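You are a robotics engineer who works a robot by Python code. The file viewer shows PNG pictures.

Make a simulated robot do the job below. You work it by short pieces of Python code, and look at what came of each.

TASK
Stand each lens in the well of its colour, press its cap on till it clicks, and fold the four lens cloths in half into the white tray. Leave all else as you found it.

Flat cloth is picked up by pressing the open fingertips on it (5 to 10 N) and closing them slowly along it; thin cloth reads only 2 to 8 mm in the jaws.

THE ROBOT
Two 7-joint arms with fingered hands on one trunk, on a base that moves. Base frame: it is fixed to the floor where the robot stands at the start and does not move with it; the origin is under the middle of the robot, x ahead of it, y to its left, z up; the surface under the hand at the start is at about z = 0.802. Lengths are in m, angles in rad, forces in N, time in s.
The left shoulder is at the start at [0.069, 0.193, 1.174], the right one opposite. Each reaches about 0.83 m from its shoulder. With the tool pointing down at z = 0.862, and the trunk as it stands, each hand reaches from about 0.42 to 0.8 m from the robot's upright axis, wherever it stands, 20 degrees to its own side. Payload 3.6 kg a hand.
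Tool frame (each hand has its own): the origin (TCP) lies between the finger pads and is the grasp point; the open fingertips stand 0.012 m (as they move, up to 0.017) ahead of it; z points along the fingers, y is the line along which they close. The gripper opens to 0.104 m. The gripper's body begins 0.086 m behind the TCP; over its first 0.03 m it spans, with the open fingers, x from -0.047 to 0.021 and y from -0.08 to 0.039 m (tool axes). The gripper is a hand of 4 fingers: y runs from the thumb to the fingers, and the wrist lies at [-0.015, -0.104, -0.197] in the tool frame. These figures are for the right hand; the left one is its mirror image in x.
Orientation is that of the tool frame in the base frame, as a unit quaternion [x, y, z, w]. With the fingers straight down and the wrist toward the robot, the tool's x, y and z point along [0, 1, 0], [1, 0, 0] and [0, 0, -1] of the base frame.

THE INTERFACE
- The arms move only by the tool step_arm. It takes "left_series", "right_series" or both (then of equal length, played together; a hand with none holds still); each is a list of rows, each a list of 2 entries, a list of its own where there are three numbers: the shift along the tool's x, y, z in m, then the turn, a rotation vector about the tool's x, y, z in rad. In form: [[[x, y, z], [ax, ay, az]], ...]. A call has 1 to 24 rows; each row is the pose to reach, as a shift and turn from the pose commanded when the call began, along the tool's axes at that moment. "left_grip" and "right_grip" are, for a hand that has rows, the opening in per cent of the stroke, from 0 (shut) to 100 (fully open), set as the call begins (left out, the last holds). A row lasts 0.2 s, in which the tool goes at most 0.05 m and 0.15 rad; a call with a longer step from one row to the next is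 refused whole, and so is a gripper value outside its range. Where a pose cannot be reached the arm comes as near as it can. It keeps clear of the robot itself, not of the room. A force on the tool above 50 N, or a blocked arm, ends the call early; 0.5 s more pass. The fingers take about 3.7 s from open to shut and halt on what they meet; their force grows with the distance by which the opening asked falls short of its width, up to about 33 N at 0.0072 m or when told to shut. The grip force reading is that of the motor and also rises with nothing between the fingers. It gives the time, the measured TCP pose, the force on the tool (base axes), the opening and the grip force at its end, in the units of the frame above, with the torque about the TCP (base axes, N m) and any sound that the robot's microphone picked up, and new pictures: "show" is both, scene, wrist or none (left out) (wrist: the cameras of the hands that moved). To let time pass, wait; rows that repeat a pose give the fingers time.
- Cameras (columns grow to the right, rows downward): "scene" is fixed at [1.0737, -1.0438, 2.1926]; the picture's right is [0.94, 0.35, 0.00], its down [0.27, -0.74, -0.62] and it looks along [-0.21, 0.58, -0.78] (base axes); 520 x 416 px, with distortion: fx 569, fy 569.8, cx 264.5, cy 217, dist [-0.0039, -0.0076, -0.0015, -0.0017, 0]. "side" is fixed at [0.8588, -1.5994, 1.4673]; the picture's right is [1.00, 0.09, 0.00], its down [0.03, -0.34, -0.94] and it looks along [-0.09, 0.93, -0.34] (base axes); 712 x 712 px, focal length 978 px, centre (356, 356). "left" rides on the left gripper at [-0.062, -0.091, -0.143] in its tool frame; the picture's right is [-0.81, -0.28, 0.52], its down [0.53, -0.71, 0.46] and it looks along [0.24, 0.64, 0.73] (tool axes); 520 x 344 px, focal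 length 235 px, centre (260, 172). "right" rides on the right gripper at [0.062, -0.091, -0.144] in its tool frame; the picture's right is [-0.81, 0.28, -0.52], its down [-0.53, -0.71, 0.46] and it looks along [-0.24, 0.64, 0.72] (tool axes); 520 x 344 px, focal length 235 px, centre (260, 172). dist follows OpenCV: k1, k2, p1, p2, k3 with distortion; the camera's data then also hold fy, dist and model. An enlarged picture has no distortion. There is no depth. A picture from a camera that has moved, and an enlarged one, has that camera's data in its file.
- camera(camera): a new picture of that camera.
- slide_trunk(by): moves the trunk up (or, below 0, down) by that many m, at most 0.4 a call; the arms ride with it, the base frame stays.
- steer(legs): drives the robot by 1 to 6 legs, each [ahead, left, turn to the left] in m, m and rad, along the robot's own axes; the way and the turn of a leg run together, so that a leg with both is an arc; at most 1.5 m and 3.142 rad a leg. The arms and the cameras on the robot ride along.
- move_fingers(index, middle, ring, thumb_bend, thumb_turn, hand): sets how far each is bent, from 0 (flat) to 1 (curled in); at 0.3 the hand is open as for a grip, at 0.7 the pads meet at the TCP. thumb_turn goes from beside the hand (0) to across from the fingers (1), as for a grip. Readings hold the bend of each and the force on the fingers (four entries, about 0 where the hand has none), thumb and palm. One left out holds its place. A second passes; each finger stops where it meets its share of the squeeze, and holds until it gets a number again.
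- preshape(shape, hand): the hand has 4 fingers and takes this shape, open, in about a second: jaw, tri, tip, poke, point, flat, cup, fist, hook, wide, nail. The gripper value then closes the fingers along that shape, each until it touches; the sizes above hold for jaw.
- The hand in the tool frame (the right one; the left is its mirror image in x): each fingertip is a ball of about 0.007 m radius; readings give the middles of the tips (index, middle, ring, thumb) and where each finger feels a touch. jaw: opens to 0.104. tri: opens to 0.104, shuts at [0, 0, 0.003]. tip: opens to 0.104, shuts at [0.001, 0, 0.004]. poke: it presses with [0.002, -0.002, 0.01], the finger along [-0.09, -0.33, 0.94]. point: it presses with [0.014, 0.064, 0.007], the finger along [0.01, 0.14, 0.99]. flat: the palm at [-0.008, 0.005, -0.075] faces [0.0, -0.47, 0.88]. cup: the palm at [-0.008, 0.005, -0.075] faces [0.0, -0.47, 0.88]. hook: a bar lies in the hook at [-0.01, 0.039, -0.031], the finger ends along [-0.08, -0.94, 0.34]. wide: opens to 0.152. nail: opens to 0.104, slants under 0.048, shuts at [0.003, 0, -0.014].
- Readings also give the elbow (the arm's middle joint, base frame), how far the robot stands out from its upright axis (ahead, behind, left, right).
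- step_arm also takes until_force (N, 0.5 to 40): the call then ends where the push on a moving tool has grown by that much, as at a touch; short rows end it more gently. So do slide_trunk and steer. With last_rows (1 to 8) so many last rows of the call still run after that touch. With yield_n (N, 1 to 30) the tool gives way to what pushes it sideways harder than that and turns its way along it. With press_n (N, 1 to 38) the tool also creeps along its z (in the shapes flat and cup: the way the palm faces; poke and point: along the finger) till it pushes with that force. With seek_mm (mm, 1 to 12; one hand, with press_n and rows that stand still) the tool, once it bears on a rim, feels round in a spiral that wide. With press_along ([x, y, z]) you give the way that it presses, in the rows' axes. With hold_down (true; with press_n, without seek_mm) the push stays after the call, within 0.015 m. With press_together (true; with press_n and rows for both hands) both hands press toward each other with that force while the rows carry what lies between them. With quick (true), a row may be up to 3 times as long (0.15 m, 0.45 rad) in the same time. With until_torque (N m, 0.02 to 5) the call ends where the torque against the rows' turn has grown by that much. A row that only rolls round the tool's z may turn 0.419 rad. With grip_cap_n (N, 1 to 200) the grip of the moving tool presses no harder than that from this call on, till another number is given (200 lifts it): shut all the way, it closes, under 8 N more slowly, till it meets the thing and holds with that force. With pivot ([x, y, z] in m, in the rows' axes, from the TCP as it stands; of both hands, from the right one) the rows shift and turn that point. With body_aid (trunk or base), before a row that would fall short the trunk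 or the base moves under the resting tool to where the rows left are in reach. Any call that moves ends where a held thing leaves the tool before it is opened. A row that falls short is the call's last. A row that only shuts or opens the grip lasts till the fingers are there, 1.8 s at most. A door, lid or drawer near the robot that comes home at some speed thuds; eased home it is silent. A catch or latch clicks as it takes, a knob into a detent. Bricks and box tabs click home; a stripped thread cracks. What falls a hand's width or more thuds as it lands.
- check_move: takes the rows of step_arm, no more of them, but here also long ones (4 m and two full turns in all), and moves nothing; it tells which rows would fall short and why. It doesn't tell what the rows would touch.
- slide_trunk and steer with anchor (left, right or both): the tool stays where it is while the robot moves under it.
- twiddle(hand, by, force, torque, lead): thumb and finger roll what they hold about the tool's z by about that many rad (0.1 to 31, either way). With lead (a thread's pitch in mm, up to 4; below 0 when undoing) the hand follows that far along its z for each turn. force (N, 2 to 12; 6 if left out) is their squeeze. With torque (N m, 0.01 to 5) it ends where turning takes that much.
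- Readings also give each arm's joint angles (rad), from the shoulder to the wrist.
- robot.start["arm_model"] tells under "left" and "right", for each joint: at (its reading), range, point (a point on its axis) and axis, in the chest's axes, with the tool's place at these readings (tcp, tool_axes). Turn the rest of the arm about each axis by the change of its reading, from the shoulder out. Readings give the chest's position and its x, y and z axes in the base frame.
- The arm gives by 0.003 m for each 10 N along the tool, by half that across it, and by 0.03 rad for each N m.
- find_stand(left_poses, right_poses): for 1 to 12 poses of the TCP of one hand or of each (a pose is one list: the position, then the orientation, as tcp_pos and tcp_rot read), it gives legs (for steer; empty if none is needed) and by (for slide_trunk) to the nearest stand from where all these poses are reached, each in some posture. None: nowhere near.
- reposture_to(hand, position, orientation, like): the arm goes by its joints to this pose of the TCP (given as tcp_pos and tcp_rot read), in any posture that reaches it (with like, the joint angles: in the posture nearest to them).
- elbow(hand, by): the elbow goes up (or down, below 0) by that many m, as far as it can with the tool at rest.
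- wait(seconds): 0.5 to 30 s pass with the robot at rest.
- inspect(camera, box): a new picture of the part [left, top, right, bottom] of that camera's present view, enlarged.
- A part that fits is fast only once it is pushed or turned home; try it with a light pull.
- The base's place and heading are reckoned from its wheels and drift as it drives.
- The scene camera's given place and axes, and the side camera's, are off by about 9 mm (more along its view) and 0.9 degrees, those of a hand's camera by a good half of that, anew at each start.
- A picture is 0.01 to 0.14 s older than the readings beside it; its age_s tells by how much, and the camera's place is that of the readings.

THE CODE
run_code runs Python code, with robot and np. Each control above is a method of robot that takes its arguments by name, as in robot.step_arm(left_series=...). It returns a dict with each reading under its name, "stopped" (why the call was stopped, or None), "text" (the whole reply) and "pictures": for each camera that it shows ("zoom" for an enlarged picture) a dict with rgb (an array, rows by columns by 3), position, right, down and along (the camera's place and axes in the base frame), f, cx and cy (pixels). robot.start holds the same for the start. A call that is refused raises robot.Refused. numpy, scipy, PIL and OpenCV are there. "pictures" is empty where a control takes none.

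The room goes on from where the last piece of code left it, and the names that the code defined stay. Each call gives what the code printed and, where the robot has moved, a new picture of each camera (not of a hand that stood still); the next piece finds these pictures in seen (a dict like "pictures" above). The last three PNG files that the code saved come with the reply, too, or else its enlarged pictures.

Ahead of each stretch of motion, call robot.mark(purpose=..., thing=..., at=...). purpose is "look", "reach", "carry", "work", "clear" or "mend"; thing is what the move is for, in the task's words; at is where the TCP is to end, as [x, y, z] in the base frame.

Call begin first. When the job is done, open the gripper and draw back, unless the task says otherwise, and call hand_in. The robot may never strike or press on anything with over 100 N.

Request:
begin()

```text
The code runs in /workdir/runs/start0.
clock: 0.0
left_tcp_pos: [0.4917, 0.3102, 0.9989]
left_tcp_rot: [0.706, 0.708, 0.001, 0.001]
left_wrist_force: [0.0, 0.0, 0.0]
left_ft_torque: [0.0, 0.0, 0.0]
left_finger_gap: 0.1036
left_grip_force: 0.1
left_shape: jaw
left_bend: [0.3, 0.3, 0.3, 0.3, 0.97]
left_finger forces: [0.0, 0.1, 0.0, 0.0, 0.0, 0.0]
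left_fingertips: [[-0.0061, 0.058, 0.0024], [0.0107, 0.0593, 0.0038], [0.0282, 0.0601, 0.0001], [-0.0002, -0.0594, 0.0019]]
left_joint angles: [1.009, 0.497, 0.171, 2.119, 0.567, -2.005, 0.136]
left_elbow: [0.23, 0.346, 0.954]
right_tcp_pos: [0.5125, -0.1601, 0.99]
right_tcp_rot: [0.707, 0.707, 0.0, 0.0]
right_wrist_force: [0.0, 0.0, 0.0]
right_ft_torque: [0.0, 0.0, 0.0]
right_finger_gap: 0.1036
right_grip_force: 0.1
right_shape: jaw
right_bend: [0.3, 0.3, 0.3, 0.3, 0.97]
right_finger forces: [0.1, 0.1, 0.1, 0.0, 0.0, 0.0]
right_fingertips: [[0.0058, 0.0583, 0.0035], [-0.0107, 0.0587, 0.0042], [-0.0285, 0.0586, -0.0004], [0.0003, -0.0593, 0.0021]]
right_joint angles: [1.48, 0.799, -0.826, 2.142, -2.344, 1.705, -2.169]
right_elbow: [0.276, -0.401, 1.064]
trunk travel left (down, up): [-0.407, 0.129]
robot x, y, heading: [-0.0026, -0.0003, -0.005]
stands out: [0.59, 0.26, 0.41, 0.48]
chest position: [0.0514, 0.0, 1.1835]
chest axes: [[0.8858, 0.0, -0.4641], [0.0, 1.0, 0.0], [0.4641, 0.0, 0.8858]]
at 0 s; pictures: scene, right, left, side
```

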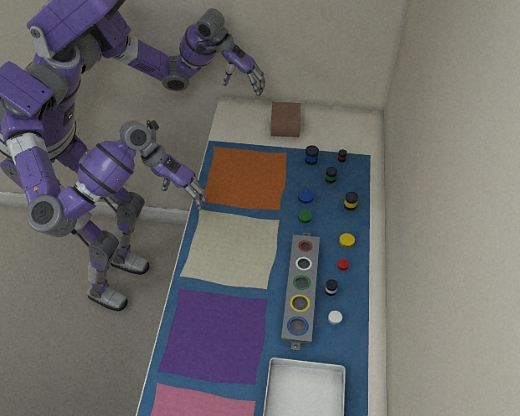

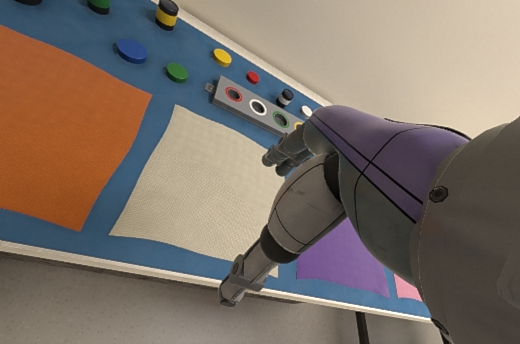

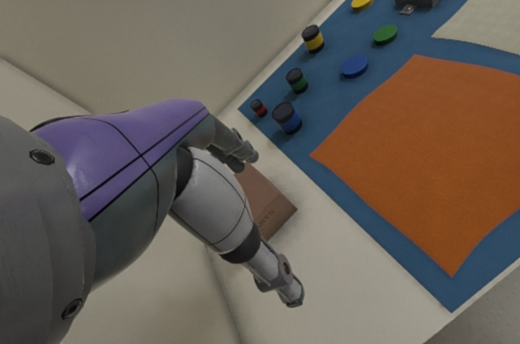

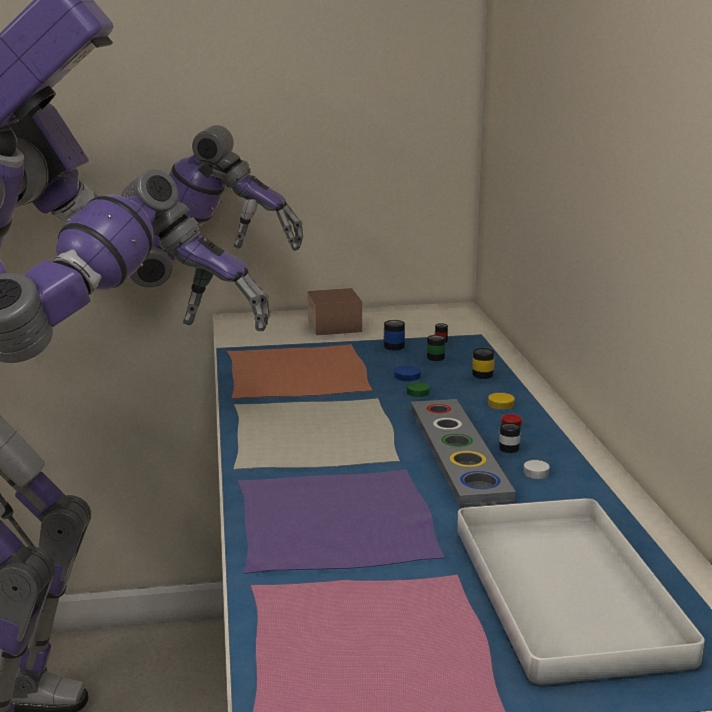

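```python
import numpy as np, cv2, json
from PIL import Image
print(robot.start.keys())
for k,v in robot.start.items():
    if k not in('pictures','text'): print(k, v)
for k,p in robot.start['pictures'].items():
    print(k,{a:(b if a!='rgb' else b.shape) for a,b in p.items()})
z1=robot.inspect(camera='scene',box=[280,135,380,235])['pictures']['zoom']
z2=robot.inspect(camera='scene',box=[260,225,390,355])['pictures']['zoom']
z3=robot.inspect(camera='side',box=[370,305,570,515])['pictures']['zoom']
print({a:(b if a!='rgb' else b.shape) for a,b in z1.items()})
```

```text
dict_keys(['stopped', 'text', 'clock', 'left_tcp_pos', 'left_tcp_rot', 'left_wrist_force', 'left_ft_torque', 'left_finger_gap', 'left_grip_force', 'left_shape', 'left_bend', 'left_finger forces', 'left_fingertips', 'left_joint angles', 'left_elbow', 'right_tcp_pos', 'right_tcp_rot', 'right_wrist_force', 'right_ft_torque', 'right_finger_gap', 'right_grip_force', 'right_shape', 'right_bend', 'right_finger forces', 'right_fingertips', 'right_joint angles', 'right_elbow', 'trunk travel left (down, up)', 'robot x, y, heading', 'stands out', 'chest position', 'chest axes', 'pictures', 'arm_model'])
stopped None
clock 0.0
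left_tcp_pos [0.4917, 0.3102, 0.9989]
left_tcp_rot [0.706, 0.708, 0.001, 0.001]
left_wrist_force [0.0, 0.0, 0.0]
left_ft_torque [0.0, 0.0, 0.0]
left_finger_gap 0.1036
left_grip_force 0.1
left_shape jaw
left_bend [0.3, 0.3, 0.3, 0.3, 0.97]
left_finger forces [0.0, 0.1, 0.0, 0.0, 0.0, 0.0]
left_fingertips [[-0.0061, 0.058, 0.0024], [0.0107, 0.0593, 0.0038], [0.0282, 0.0601, 0.0001], [-0.0002, -0.0594, 0.0019]]
left_joint angles [1.009, 0.497, 0.171, 2.119, 0.567, -2.005, 0.136]
left_elbow [0.23, 0.346, 0.954]
right_tcp_pos [0.5125, -0.1601, 0.99]
right_tcp_rot [0.707, 0.707, 0.0, 0.0]
right_wrist_force [0.0, 0.0, 0.0]
right_ft_torque [0.0, 0.0, 0.0]
right_finger_gap 0.1036
right_grip_force 0.1
right_shape jaw
right_bend [0.3, 0.3, 0.3, 0.3, 0.97]
right_finger forces [0.1, 0.1, 0.1, 0.0, 0.0, 0.0]
right_fingertips [[0.0058, 0.0583, 0.0035], [-0.0107, 0.0587, 0.0042], [-0.0285, 0.0586, -0.0004], [0.0003, -0.0593, 0.0021]]
right_joint angles [1.48, 0.799, -0.826, 2.142, -2.344, 1.705, -2.169]
right_elbow [0.276, -0.401, 1.064]
trunk travel left (down, up) [-0.407, 0.129]
robot x, y, heading [-0.0026, -0.0003, -0.005]
stands out [0.59, 0.26, 0.41, 0.48]
chest position [0.0514, 0.0, 1.1835]
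chest axes [[0.8858, 0.0, -0.4641], [0.0, 1.0, 0.0], [0.4641, 0.0, 0.8858]]
arm_model {'left': {'at': [1.00793, 0.49794, 0.17069, 2.119, 0.56741, -2.00556, 0.13579], 'range': [[-1.15192, 2.96706], [-0.40143, 2.56563], [-2.56563, 2.56563], [0.03491, 2.51327], [-2.86234, 2.86234], [-2.00713, 2.00713], [-3.00197, 3.00197]], 'point': [[0.02, 0.1246, 0.0], [0.02, 0.1926, 0.0], [0.0895, 0.2373, -0.0439], [0.2652, 0.346, -0.1207], [0.2909, 0.3489, -0.0276], [0.2915, 0.3252, 0.1668], [0.3412, 0.3252, 0.1433]], 'axis': [[0.0, -1.0, 0.0], [0.5336, 0.0, 0.8457], [-0.743, -0.4776, 0.4688], [0.4888, -0.8658, -0.1074], [-0.003, 0.1215, -0.9926], [-0.0567, -0.991, -0.1211], [-0.9042, -0.0005, 0.4271]], 'slides': [False, False, False, False, False, False, False], 'tcp': [0.4757, 0.3102, 0.0408], 'tool_axes': [[-0.0011, 1.0, -0.0012], [0.8852, 0.0015, 0.4651], [0.4651, -0.0006, -0.8852]]}, 'right': {'at': [1.48039, 0.79901, -0.82589, 2.14082, -2.34345, 1.70501, -2.17014], 'range': [[-1.15192, 2.96706], [-0.40143, 2.56563], [-2.56563, 2.56563], [0.03491, 2.51327], [-2.86234, 2.86234], [-2.00713, 2.00713], [-3.00197, 3.00197]], 'point': [[0.02, -0.1246, 0.0], [0.02, -0.1926, 0.0], [0.085, -0.2597, -0.0059], [0.2538, -0.4013, -0.0014], [0.291, -0.3354, 0.0588], [0.3142, -0.1751, 0.1689], [0.3639, -0.1751, 0.1453]], 'axis': [[0.0, -1.0, 0.0], [-0.0903, 0.0, -0.9959], [0.6946, -0.7167, -0.063], [-0.4174, -0.4728, 0.7761], [0.1184, 0.8184, 0.5623], [-0.3538, 0.5639, -0.7463], [0.9036, 0.0001, -0.4283]], 'slides': [False, False, False, False, False, False, False], 'tcp': [0.4982, -0.1601, 0.0426], 'tool_axes': [[-0.0002, 1.0, -0.0003], [0.8859, 0.0003, 0.4639], [0.4639, -0.0001, -0.8859]]}}
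scene {'position': array([ 1.0737, -1.0438,  2.1926]), 'right': array([0.9383, 0.3459, 0.    ]), 'down': array([ 0.2712, -0.7357, -0.6206]), 'along': array([-0.2147,  0.5823, -0.7841]), 'f': 569.0, 'cx': 264.5, 'cy': 217.0, 'fy': 569.8, 'dist': array([-0.0039, -0.0076, -0.0015, -0.0017,  0.    ]), 'model': 'radial', 'age_s': 0.049, 'rgb': (416, 520, 3)}
right {'position': array([ 0.4205, -0.0966,  1.1335]), 'right': array([ 0.2764, -0.8102,  0.5168]), 'down': array([-0.7127, -0.5336, -0.4553]), 'along': array([ 0.6447, -0.2426, -0.725 ]), 'f': 235.1, 'cx': 260.0, 'cy': 172.0, 'age_s': 0.047, 'rgb': (344, 520, 3)}
left {'position': array([0.4009, 0.2478, 1.1431]), 'right': array([-0.2724, -0.8109, -0.5179]), 'down': array([-0.7141,  0.5311, -0.4561]), 'along': array([ 0.6449,  0.2455, -0.7238]), 'f': 235.1, 'cx': 260.0, 'cy': 172.0, 'age_s': 0.048, 'rgb': (344, 520, 3)}
side {'position': array([ 0.8588, -1.5994,  1.4673]), 'right': array([0.9957, 0.0927, 0.    ]), 'down': array([ 0.0319, -0.3426, -0.9389]), 'along': array([-0.087 ,  0.9349, -0.3441]), 'f': 978.1, 'cx': 356.0, 'cy': 356.0, 'age_s': 0.03, 'rgb': (712, 712, 3)}
{'position': array([ 1.0737, -1.0438,  2.1926]), 'right': array([0.9383, 0.3459, 0.    ]), 'down': array([ 0.2712, -0.7357, -0.6206]), 'along': array([-0.2147,  0.5823, -0.7841]), 'f': 2375.6, 'cx': -13.9, 'cy': 341.8, 'age_s': 0.049, 'rgb': (417, 520, 3)}
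at 0 s; pictures: 002_zoom.png, 003_zoom.png, 004_zoom.png
```

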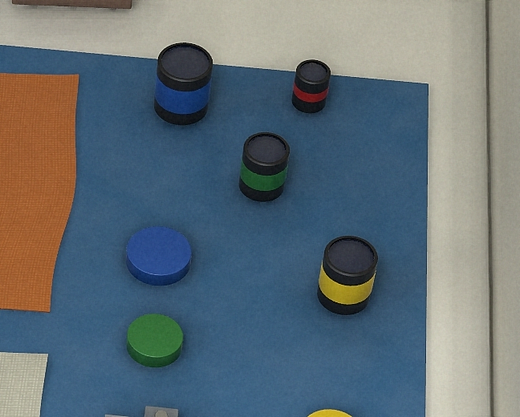

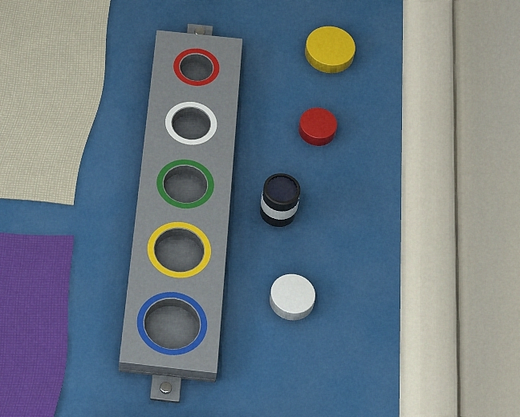

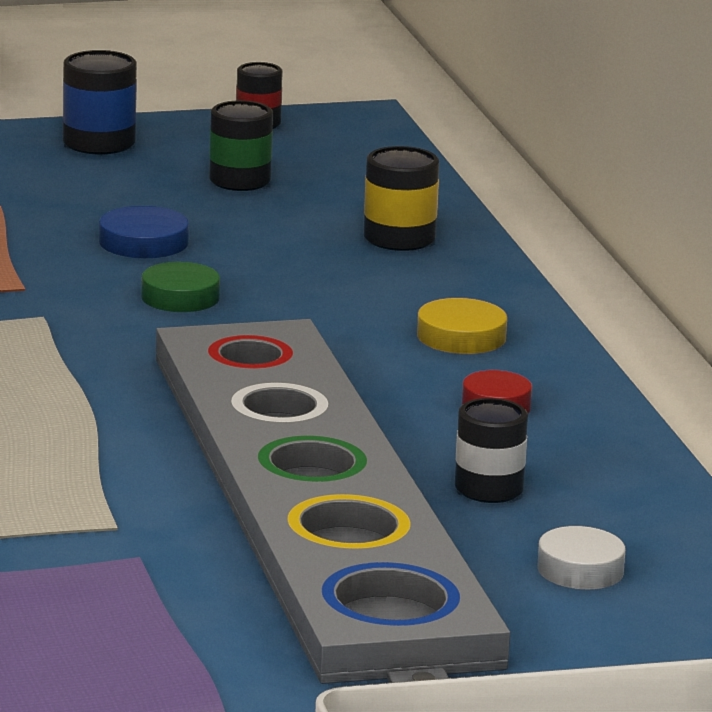

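```python
from scipy.spatial.transform import Rotation as Rot
def ray(p,u,v):
    fx=p['f']; fy=p.get('fy',fx)
    x=(u-p['cx'])/fx; y=(v-p['cy'])/fy
    if 'dist' in p:
        K=np.array([[fx,0,p['cx']],[0,fy,p['cy']],[0,0,1]])
        x,y=cv2.undistortPoints(np.array([[[u,v]]],float),K,np.array(p['dist']))[0,0]
    d=np.array(p['right'])*x+np.array(p['down'])*y+np.array(p['along'])
    return np.array(p['position']),d/np.linalg.norm(d)
def onz(p,u,v,z):
    o,d=ray(p,u,v); return o+d*(z-o[2])/d[2]
def proj(p,X):
    X=np.atleast_2d(X)-p['position']
    c=np.stack([X@p['right'],X@p['down'],X@p['along']],1)
    fx=p['f']; fy=p.get('fy',fx)
    if 'dist' in p:
        K=np.array([[fx,0,p['cx']],[0,fy,p['cy']],[0,0,1]])
        return cv2.projectPoints(c,np.zeros(3),np.zeros(3),K,np.array(p['dist']))[0][:,0]
    return np.stack([p['cx']+fx*c[:,0]/c[:,2],p['cy']+fy*c[:,1]/c[:,2]],1)
def tri(rays):
    A=np.zeros((3,3));b=np.zeros(3)
    for o,d in rays:
        M=np.eye(3)-np.outer(d,d);A+=M;b+=M@o
    X=np.linalg.solve(A,b)
    return X,[float(np.linalg.norm(np.cross(X-o,d))) for o,d in rays]
np.set_printoptions(precision=4,suppress=True,linewidth=160)
S=robot.start['pictures']
obs={'lens_blue':((z1,184,62),(z3,100,60)),'lens_red':((z1,312,71),(z3,260,68)),'lens_green':((z1,266,148),(z3,241,110)),'lens_yellow':((z1,350,255),(z3,402,157)),'lens_white':((z2,281,188),(z3,493,411)),
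'cap_blue':((z1,159,250),(z3,144,222)),'cap_green':((z1,155,335),(z3,181,277)),'cap_yellow':((z2,330,46),(z3,462,316)),'cap_red':((z2,318,123),(z3,497,385)),'cap_white':((z2,293,294),(z3,582,545)),
'w_red':((z2,196,67),(z3,251,352)),'w_white':((z2,191,123),(z3,280,402)),'w_green':((z2,185,184),(z3,312,458)),'w_yellow':((z2,179,250),(z3,349,521)),'w_blue':((z2,172,323),(z3,391,594))}
for k,o in obs.items():
    X,e=tri([ray(*a) for a in o]); print(k,X,np.round(e,4))
for n,(u,v) in {'or1':(210,146),'or2':(287,153),'or3':(281,209),'or4':(203,203),'cr1':(201,210),'cr2':(280,219),'cr3':(267,288),'cr4':(181,276),'pu1':(178,290),'pu2':(267,298),'pu3':(255,385),'pu4':(160,374),'pi1':(156,384),'pi2':(255,399),'tray1':(270,358),'tray2':(346,366)}.items():
    print(n,onz(S['scene'],u,v,0.802))
for n,(u,v) in {'or1':(228,351),'or2':(352,345),'or3':(372,390),'or4':(233,397),'cr1':(234,403),'cr2':(379,398),'cr3':(400,461),'cr4':(234,468),'pu1':(238,480),'pu2':(406,470),'pu3':(444,557),'pu4':(245,571),'pi1':(251,585),'pi2':(458,575)}.items():
    print(n,onz(S['side'],u,v,0.802))
a=robot.inspect(camera='side',box=[420,440,712,712])
b=robot.inspect(camera='scene',box=[130,280,390,416])
c=robot.inspect(camera='side',box=[200,320,520,712])
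```

```text
lens_blue [0.7598 0.2684 0.8546] [0.003 0.003]
lens_red [0.8546 0.3097 0.8388] [0.0027 0.0027]
lens_green [0.8446 0.2094 0.8461] [0.0027 0.0027]
lens_yellow [0.9338 0.1214 0.8519] [0.0025 0.0025]
lens_white [ 0.9645 -0.2011  0.8462] [0.0039 0.0039]
cap_blue [0.7929 0.1084 0.8142] [0.0037 0.0037]
cap_green [0.8157 0.0277 0.8148] [0.0039 0.0039]
cap_yellow [ 0.9612 -0.0177  0.8166] [0.0031 0.0031]
cap_red [ 0.9738 -0.1053  0.8172] [0.0033 0.0033]
cap_white [ 1.0002 -0.2815  0.8198] [0.0036 0.0036]
w_red [ 0.8535 -0.0885  0.823 ] [0.0042 0.0042]
w_white [ 0.8681 -0.1493  0.8237] [0.0041 0.0041]
w_green [ 0.8829 -0.2127  0.8246] [0.0042 0.0042]
w_yellow [ 0.8986 -0.2776  0.8252] [0.0043 0.0043]
w_blue [ 0.9148 -0.3454  0.8252] [0.0047 0.0047]
or1 [0.4083 0.2169 0.802 ]
or2 [0.6688 0.2771 0.802 ]
or3 [0.7306 0.037  0.802 ]
or4 [ 0.49   -0.0256  0.802 ]
cr1 [ 0.4958 -0.0539  0.802 ]
cr2 [ 0.7409 -0.0019  0.802 ]
cr3 [ 0.7884 -0.2495  0.802 ]
cr4 [ 0.5422 -0.2974  0.802 ]
pu1 [ 0.5544 -0.3427  0.802 ]
pu2 [ 0.7996 -0.28    0.802 ]
pu3 [ 0.8579 -0.5273  0.802 ]
pu4 [ 0.6193 -0.5841  0.802 ]
pi1 [ 0.6218 -0.6114  0.802 ]
pi2 [ 0.8707 -0.561   0.802 ]
tray1 [ 0.8686 -0.4457  0.802 ]
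tray2 [ 1.0607 -0.3987  0.802 ]
or1 [0.4324 0.2134 0.802 ]
or2 [0.6764 0.2723 0.802 ]
or3 [0.7359 0.0332 0.802 ]
or4 [ 0.4929 -0.0225  0.802 ]
cr1 [ 0.5004 -0.0493  0.802 ]
cr2 [ 0.7511 -0.0031  0.802 ]
cr3 [ 0.8008 -0.2501  0.802 ]
cr4 [ 0.5531 -0.297   0.802 ]
pu1 [ 0.5671 -0.3348  0.802 ]
pu2 [ 0.8113 -0.2796  0.802 ]
pu3 [ 0.8701 -0.5181  0.802 ]
pu4 [ 0.6256 -0.5732  0.802 ]
pi1 [ 0.6389 -0.6028  0.802 ]
pi2 [ 0.8876 -0.5578  0.802 ]
at 0 s; pictures: 005_zoom.png, 006_zoom.png, 007_zoom.png
```

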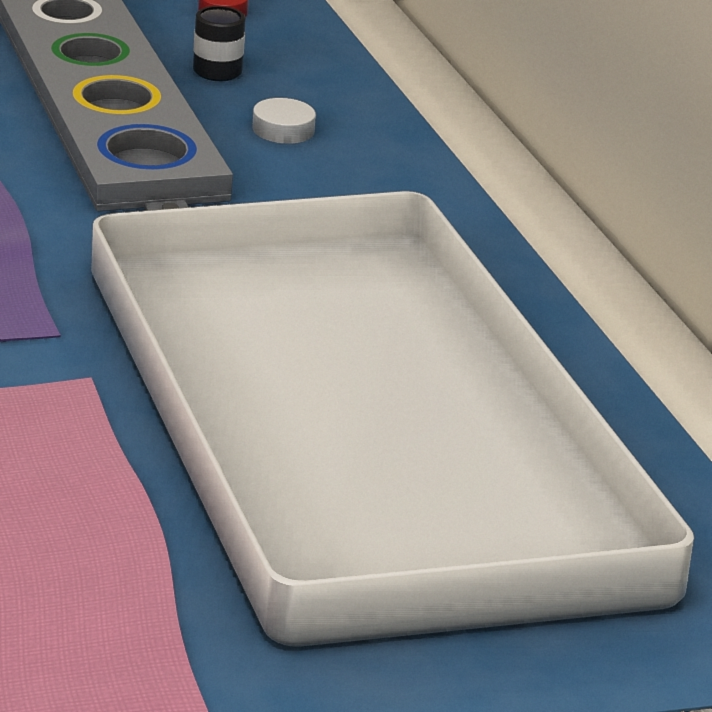

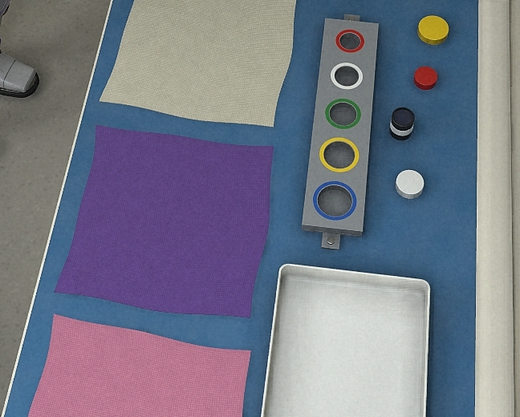

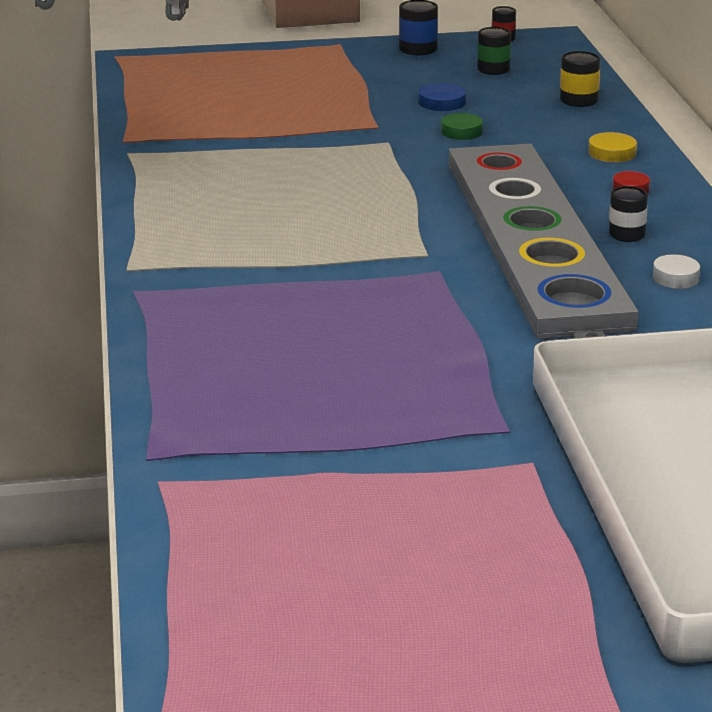

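```python
TH=0.235
def uv(X): 
    X=np.asarray(X); c,s=np.cos(TH),np.sin(TH)
    return np.array([c*X[0]+s*X[1],-s*X[0]+c*X[1]]+list(X[2:]))
def xy(U):
    c,s=np.cos(TH),np.sin(TH)
    return np.array([c*U[0]-s*U[1],s*U[0]+c*U[1]]+list(U[2:]))
P0={}
for k,o in obs.items():
    X,e=tri([ray(*a) for a in o]); P0[k]=X; print(k,uv(X))
za=a['pictures']['zoom'];zb=b['pictures']['zoom']
for n,(u,v) in {'t_nl':(92,215),'t_fl':(425,191),'t_fr':(698,544),'t_nr':(275,586)}.items():
    print(n,uv(onz(za,u,v,0.802+0.035)))
for n,(u,v) in {'t_nr_b':(272,646),'t_fr_b':(692,603)}.items():
    print(n,uv(onz(za,u,v,0.802)))
print('tray nl',uv(tri([ray(za,97,218),ray(zb,282,267)])[0]),'fl',uv(tri([ray(za,421,194),ray(zb,428,283)])[0]))
for n,(u,v) in {'edge0':(213,314),'edge1':(226,700),'wall0':(476,303),'wall1':(700,545)}.items():
    print(n,uv(onz(S['side'],u,v,0.802)))
for n,(u,v) in {'edge0':(218,100),'edge1':(137,410),'wall0':(383,110),'wall1':(385,410),'foot':(125,303),'foot2':(147,266)}.items():
    print(n,uv(onz(S['scene'],u,v,0.802 if 'foot' not in n else 0.03)))
print('knee',tri([ray(S['scene'],100,243),ray(S['side'],25,590)]))
print('box',uv(onz(S['side'],316,334,0.802)),uv(onz(S['side'],362,331,0.802)))
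q1=robot.inspect(camera='side',box=[0,0,356,712])
q2=robot.inspect(camera='scene',box=[0,0,300,330])
q3=robot.inspect(camera='right',box=[180,80,400,320])
```

```text
lens_blue [0.8014 0.0841 0.8546]
lens_red [0.9032 0.1022 0.8388]
lens_green [0.8701 0.007  0.8461]
lens_yellow [ 0.9364 -0.0994  0.8519]
lens_white [ 0.8911 -0.4202  0.8462]
cap_blue [ 0.7964 -0.0792  0.8142]
cap_green [ 0.7997 -0.163   0.8148]
cap_yellow [ 0.9307 -0.241   0.8166]
cap_red [ 0.9225 -0.3291  0.8172]
cap_white [ 0.9072 -0.5066  0.8198]
w_red [ 0.8094 -0.2847  0.823 ]
w_white [ 0.8094 -0.3473  0.8237]
w_green [ 0.8091 -0.4125  0.8246]
w_yellow [ 0.8092 -0.4792  0.8252]
w_blue [ 0.8092 -0.5489  0.8252]
t_nl [ 0.7566 -0.6474  0.837 ]
t_fl [ 0.9442 -0.647   0.837 ]
t_fr [ 0.9441 -0.9634  0.837 ]
t_nr [ 0.7569 -0.965   0.837 ]
t_nr_b [ 0.7596 -0.9594  0.802 ]
t_fr_b [ 0.9487 -0.9579  0.802 ]
tray nl [ 0.751  -0.6599  0.8441] fl [ 0.9334 -0.6586  0.8432]
edge0 [0.4419 0.3576 0.802 ]
edge1 [ 0.4474 -0.938   0.802 ]
wall0 [1.0463 0.3559 0.802 ]
wall1 [ 1.0601 -0.7251  0.802 ]
edge0 [0.4345 0.3575 0.802 ]
edge1 [ 0.4316 -0.8099  0.802 ]
wall0 [1.0438 0.3744 0.802 ]
wall1 [ 1.0378 -0.7386  0.802 ]
foot [ 0.0557 -0.1078  0.03  ]
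foot2 [0.1034 0.0904 0.03  ]
knee (array([ 0.0588, -0.0607,  0.4091]), [0.021047868468958425, 0.021047868468958324])
box [0.6558 0.1869 0.802 ] [0.7546 0.1927 0.802 ]
at 0 s; pictures: 008_zoom.png, 009_zoom.png, 010_zoom.png
```

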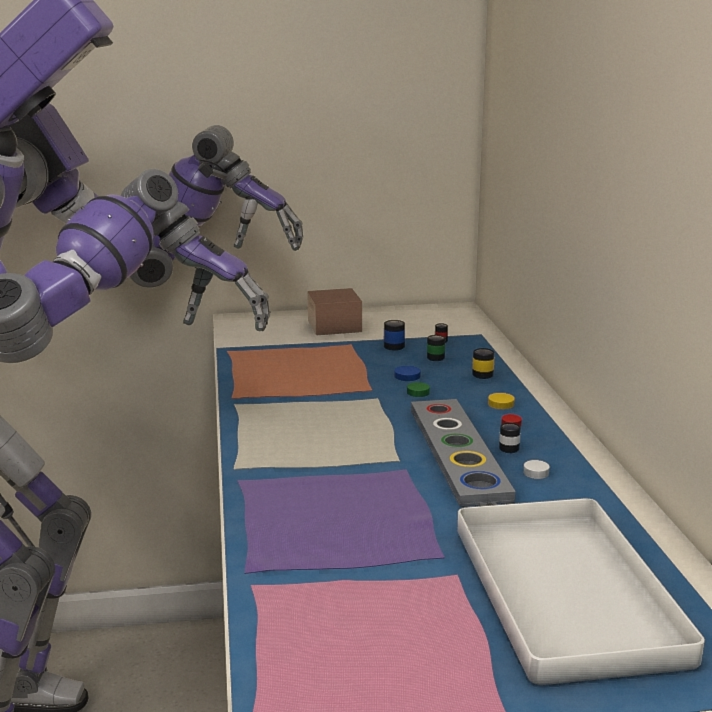

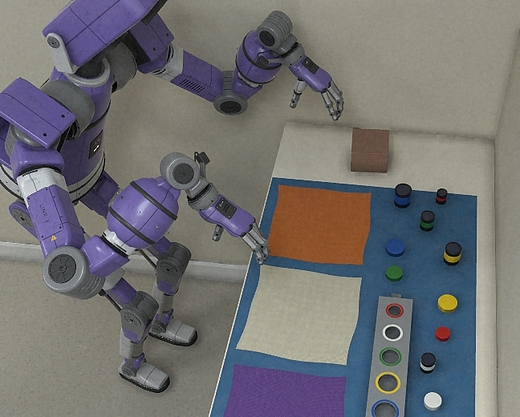

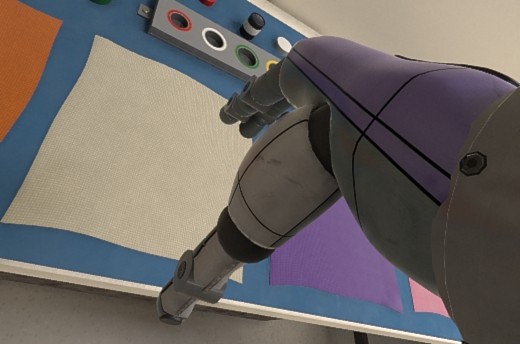

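```python
from scipy.optimize import least_squares
AM=robot.start['arm_model']
def fk(h,q,full=False):
    m=AM[h]; R=np.eye(3); t=np.zeros(3); pts=[]
    for i in range(7):
        p=np.array(m['point'][i]); ax=np.array(m['axis'][i]); ax=ax/np.linalg.norm(ax)
        pts.append(R@p+t)
        Ri=Rot.from_rotvec(ax*(q[i]-m['at'][i])).as_matrix()
        t=R@(p-Ri@p)+t; R=R@Ri
    out=(R@np.array(m['tcp'])+t, R@np.array(m['tool_axes']).T)
    return out+(np.array(pts),) if full else out
def Rz(a): return Rot.from_rotvec([0,0,a]).as_matrix()
RD=np.array([[0,1,0],[1,0,0],[0,0,-1.]]).T
def Rtool(yaw=0,pitch=0,roll=0):
    # yaw relative to table axis; pitch>0: fingers point forward; roll about the forward axis
    return Rz(TH+yaw)@Rot.from_rotvec([roll,0,0]).as_matrix()@Rot.from_rotvec([0,-pitch,0]).as_matrix()@RD
CH0=(np.array(robot.start['chest position']),np.array(robot.start['chest axes']).T)
def chest_at(u,v,yaw=0):
    R=Rz(TH+yaw); return (xy([u,v,0])+R@(CH0[0]+[0.0026,0,0]),R@CH0[1])
def ik(h,ch,p,R,q0=None):
    m=AM[h]; rg=np.array(m['range']); q0=np.array(m['at']) if q0 is None else np.array(q0)
    q0=np.clip(q0,rg[:,0]+1e-3,rg[:,1]-1e-3)
    pc=ch[1].T@(p-ch[0]); Rc=ch[1].T@R
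    def f(q):
        a,b=fk(h,q); return np.r_[(a-pc)*100,Rot.from_matrix(b@Rc.T).as_rotvec()*20,(q-q0)*0.02]
    r=least_squares(f,q0,bounds=(rg[:,0],rg[:,1]))
    a,b,pts=fk(h,r.x,True)
    return r.x,np.linalg.norm(a-pc),ch[1]@pts[3]+ch[0]
ch=chest_at(0.25,-0.32)
for h,names in (('left',['lens_blue','lens_red','lens_green','lens_yellow','w_red','w_green','w_yellow','w_blue','cap_blue','cap_green','cap_yellow']),('right',['lens_white','cap_white','cap_red','cap_yellow','cap_green','cap_blue','w_red','w_white','w_green','w_blue'])):
    for n in names:
        s=''
        for yaw in ((0,-0.3,-0.6) if h=='left' else (0,0.3,0.6)):
            q,e,el=ik(h,ch,P0[n]+[0,0,0.0],Rtool(yaw)); s+=' | %.3f q4 %.2f q6 %.2f elz %.2f'%(e,q[3],q[5],el[2])
        print(h,n,s)
def pose(p,R): return list(map(float,p))+list(map(float,Rot.from_matrix(R).as_quat()))
print(robot.find_stand(left_poses=[pose(P0[n],Rtool(y)) for n,y in (('lens_red',0),('lens_yellow',0),('w_blue',-0.5))],right_poses=[pose(P0[n],Rtool(y)) for n,y in (('cap_white',0),('cap_red',0),('w_blue',0))]))
```

```text
left lens_blue  | 0.000 q4 1.63 q6 -1.45 elz 0.93 | 0.000 q4 1.51 q6 -1.50 elz 0.94 | 0.000 q4 1.34 q6 -1.59 elz 0.96
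left lens_red  | 0.000 q4 1.01 q6 -1.21 elz 0.99 | 0.000 q4 0.80 q6 -1.25 elz 1.02 | 0.000 q4 0.21 q6 -1.21 elz 1.10
left lens_green  | 0.000 q4 1.46 q6 -1.37 elz 0.94 | 0.000 q4 1.35 q6 -1.39 elz 0.95 | 0.000 q4 1.19 q6 -1.46 elz 0.97
left lens_yellow  | 0.000 q4 1.21 q6 -1.29 elz 0.97 | 0.000 q4 1.12 q6 -1.28 elz 0.98 | 0.000 q4 0.95 q6 -1.32 elz 1.00
left w_red  | 0.000 q4 1.72 q6 -1.52 elz 0.90 | 0.000 q4 1.72 q6 -1.45 elz 0.90 | 0.000 q4 1.67 q6 -1.42 elz 0.91
left w_green  | 0.000 q4 1.42 q6 -1.49 elz 0.93 | 0.000 q4 1.47 q6 -1.40 elz 0.93 | 0.000 q4 1.46 q6 -1.35 elz 0.93
left w_yellow  | 0.000 q4 1.17 q6 -1.43 elz 0.96 | 0.000 q4 1.25 q6 -1.34 elz 0.95 | 0.000 q4 1.26 q6 -1.28 elz 0.95
left w_blue  | 0.001 q4 0.78 q6 -1.24 elz 1.07 | 0.000 q4 0.91 q6 -1.22 elz 1.00 | 0.000 q4 0.95 q6 -1.15 elz 0.99
left cap_blue  | 0.000 q4 1.84 q6 -1.44 elz 0.90 | 0.000 q4 1.78 q6 -1.42 elz 0.90 | 0.000 q4 1.67 q6 -1.46 elz 0.91
left cap_green  | 0.000 q4 1.85 q6 -1.48 elz 0.89 | 0.000 q4 1.82 q6 -1.43 elz 0.90 | 0.000 q4 1.73 q6 -1.44 elz 0.90
left cap_yellow  | 0.000 q4 1.13 q6 -1.23 elz 0.96 | 0.000 q4 1.10 q6 -1.18 elz 0.97 | 0.000 q4 0.98 q6 -1.19 elz 0.98
right lens_white  | 0.000 q4 1.44 q6 1.26 elz 1.02 | 0.000 q4 1.42 q6 1.12 elz 1.02 | 0.000 q4 1.32 q6 0.89 elz 1.07
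right cap_white  | 0.000 q4 1.34 q6 1.09 elz 1.02 | 0.000 q4 1.28 q6 0.98 elz 1.02 | 0.006 q4 1.27 q6 0.40 elz 1.15
right cap_red  | 0.000 q4 1.05 q6 1.15 elz 1.03 | 0.000 q4 1.06 q6 1.01 elz 1.02 | 0.000 q4 0.97 q6 0.80 elz 1.06
right cap_yellow  | 0.000 q4 0.64 q6 1.04 elz 1.06 | 0.000 q4 0.70 q6 0.93 elz 1.05 | 0.000 q4 0.61 q6 0.67 elz 1.09
right cap_green  | 0.000 q4 1.21 q6 1.43 elz 1.01 | 0.000 q4 1.29 q6 1.28 elz 1.00 | 0.000 q4 1.30 q6 1.12 elz 1.00
right cap_blue  | 0.005 q4 0.82 q6 1.24 elz 1.06 | 0.000 q4 0.89 q6 1.17 elz 1.03 | 0.000 q4 0.94 q6 1.04 elz 1.03
right w_red  | 0.000 q4 1.58 q6 1.47 elz 0.99 | 0.000 q4 1.60 q6 1.29 elz 0.99 | 0.000 q4 1.57 q6 1.13 elz 1.00
right w_white  | 0.000 q4 1.70 q6 1.44 elz 0.99 | 0.000 q4 1.71 q6 1.25 elz 0.99 | 0.000 q4 1.66 q6 1.10 elz 1.00
right w_green  | 0.000 q4 1.79 q6 1.38 elz 0.99 | 0.000 q4 1.78 q6 1.19 elz 1.00 | 0.000 q4 1.71 q6 1.05 elz 1.01
right w_blue  | 0.000 q4 1.82 q6 1.15 elz 1.02 | 0.000 q4 1.76 q6 0.98 elz 1.03 | 0.000 q4 1.65 q6 0.52 elz 1.14
{'stopped': None, 'text': 'legs: [[0.3, -0.225, 0.0]]\nby: -0.3', 'legs': [[0.3, -0.225, 0.0]], 'by': -0.3, 'pictures': {}}
at 0 s; pictures: scene, side
```

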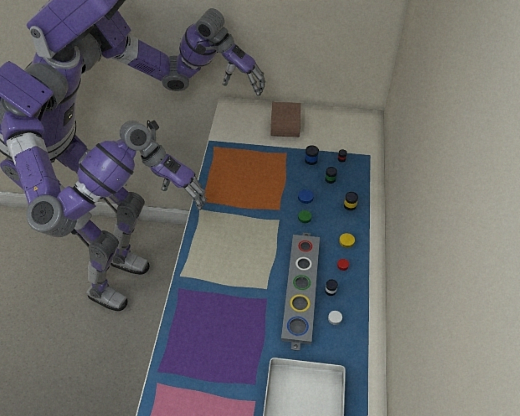

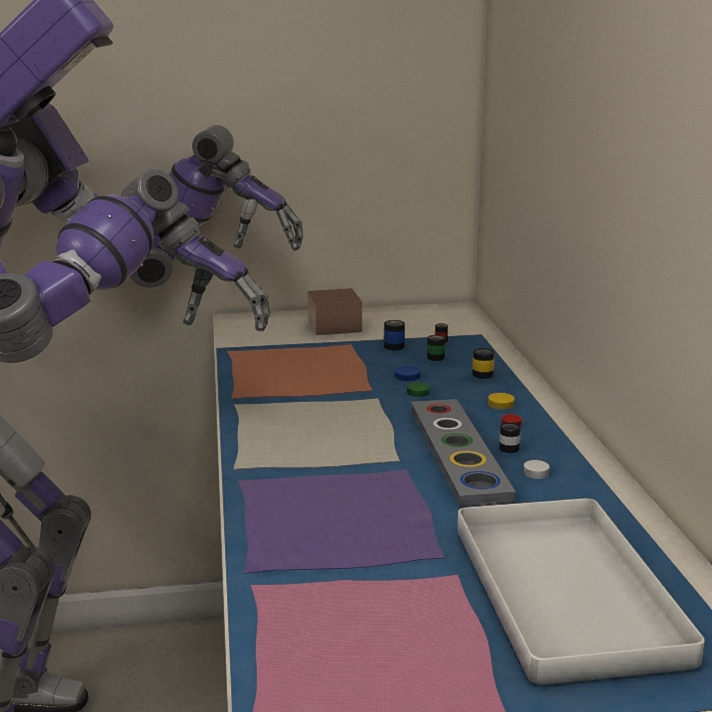

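```python
SZ={'scene':(520,416),'side':(712,712),'left':(520,344),'right':(520,344)}
def zoom_at(cam,X,mag=6,base=None):
    base=base or robot.camera(camera=cam)['pictures'][cam]
    u,v=proj(base,np.array(X))[0]; W,H=SZ[cam]; w,h=W/mag,H/mag
    if not(0<u<W and 0<v<H) or (np.array(X)-base['position'])@base['along']<0: return None
    l=min(max(u-w/2,0),W-w); t=min(max(v-h/2,0),H-h)
    p=robot.inspect(camera=cam,box=[int(round(l)),int(round(t)),int(round(l+w)),int(round(t+h))])['pictures']['zoom']
    p['cam']=cam; return p
Z0={}
for cam in SZ:
    base=robot.camera(camera=cam)['pictures'][cam]
    for n,X in P0.items():
        p=zoom_at(cam,X,6,base)
        if p is not None: Z0[cam,n]=p
def crop(p,X,half=0.035,size=200):
    u,v=proj(p,np.array(X))[0]; s=half*p['f']/((np.array(X)-p['position'])@p['along'])
    M=np.array([[size/2/s,0,size/2-u*size/2/s],[0,size/2/s,size/2-v*size/2/s]])
    return cv2.warpAffine(p['rgb'],M,(size,size),flags=cv2.INTER_CUBIC)
def save(img,name): Image.fromarray(img).save(name)
for kind in('w','lens','cap'):
    rows=[]
    for cam in SZ:
        rows.append(np.hstack([crop(Z0[cam,kind+'_'+c],P0[kind+'_'+c],0.05,240) if (cam,kind+'_'+c) in Z0 else np.zeros((240,240,3),np.uint8) for c in('red','white','green','yellow','blue')]))
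    save(np.vstack(rows),'m_%s.png'%kind)
```

```text
at 0 s; pictures: m_w.png, m_lens.png, m_cap.png
```

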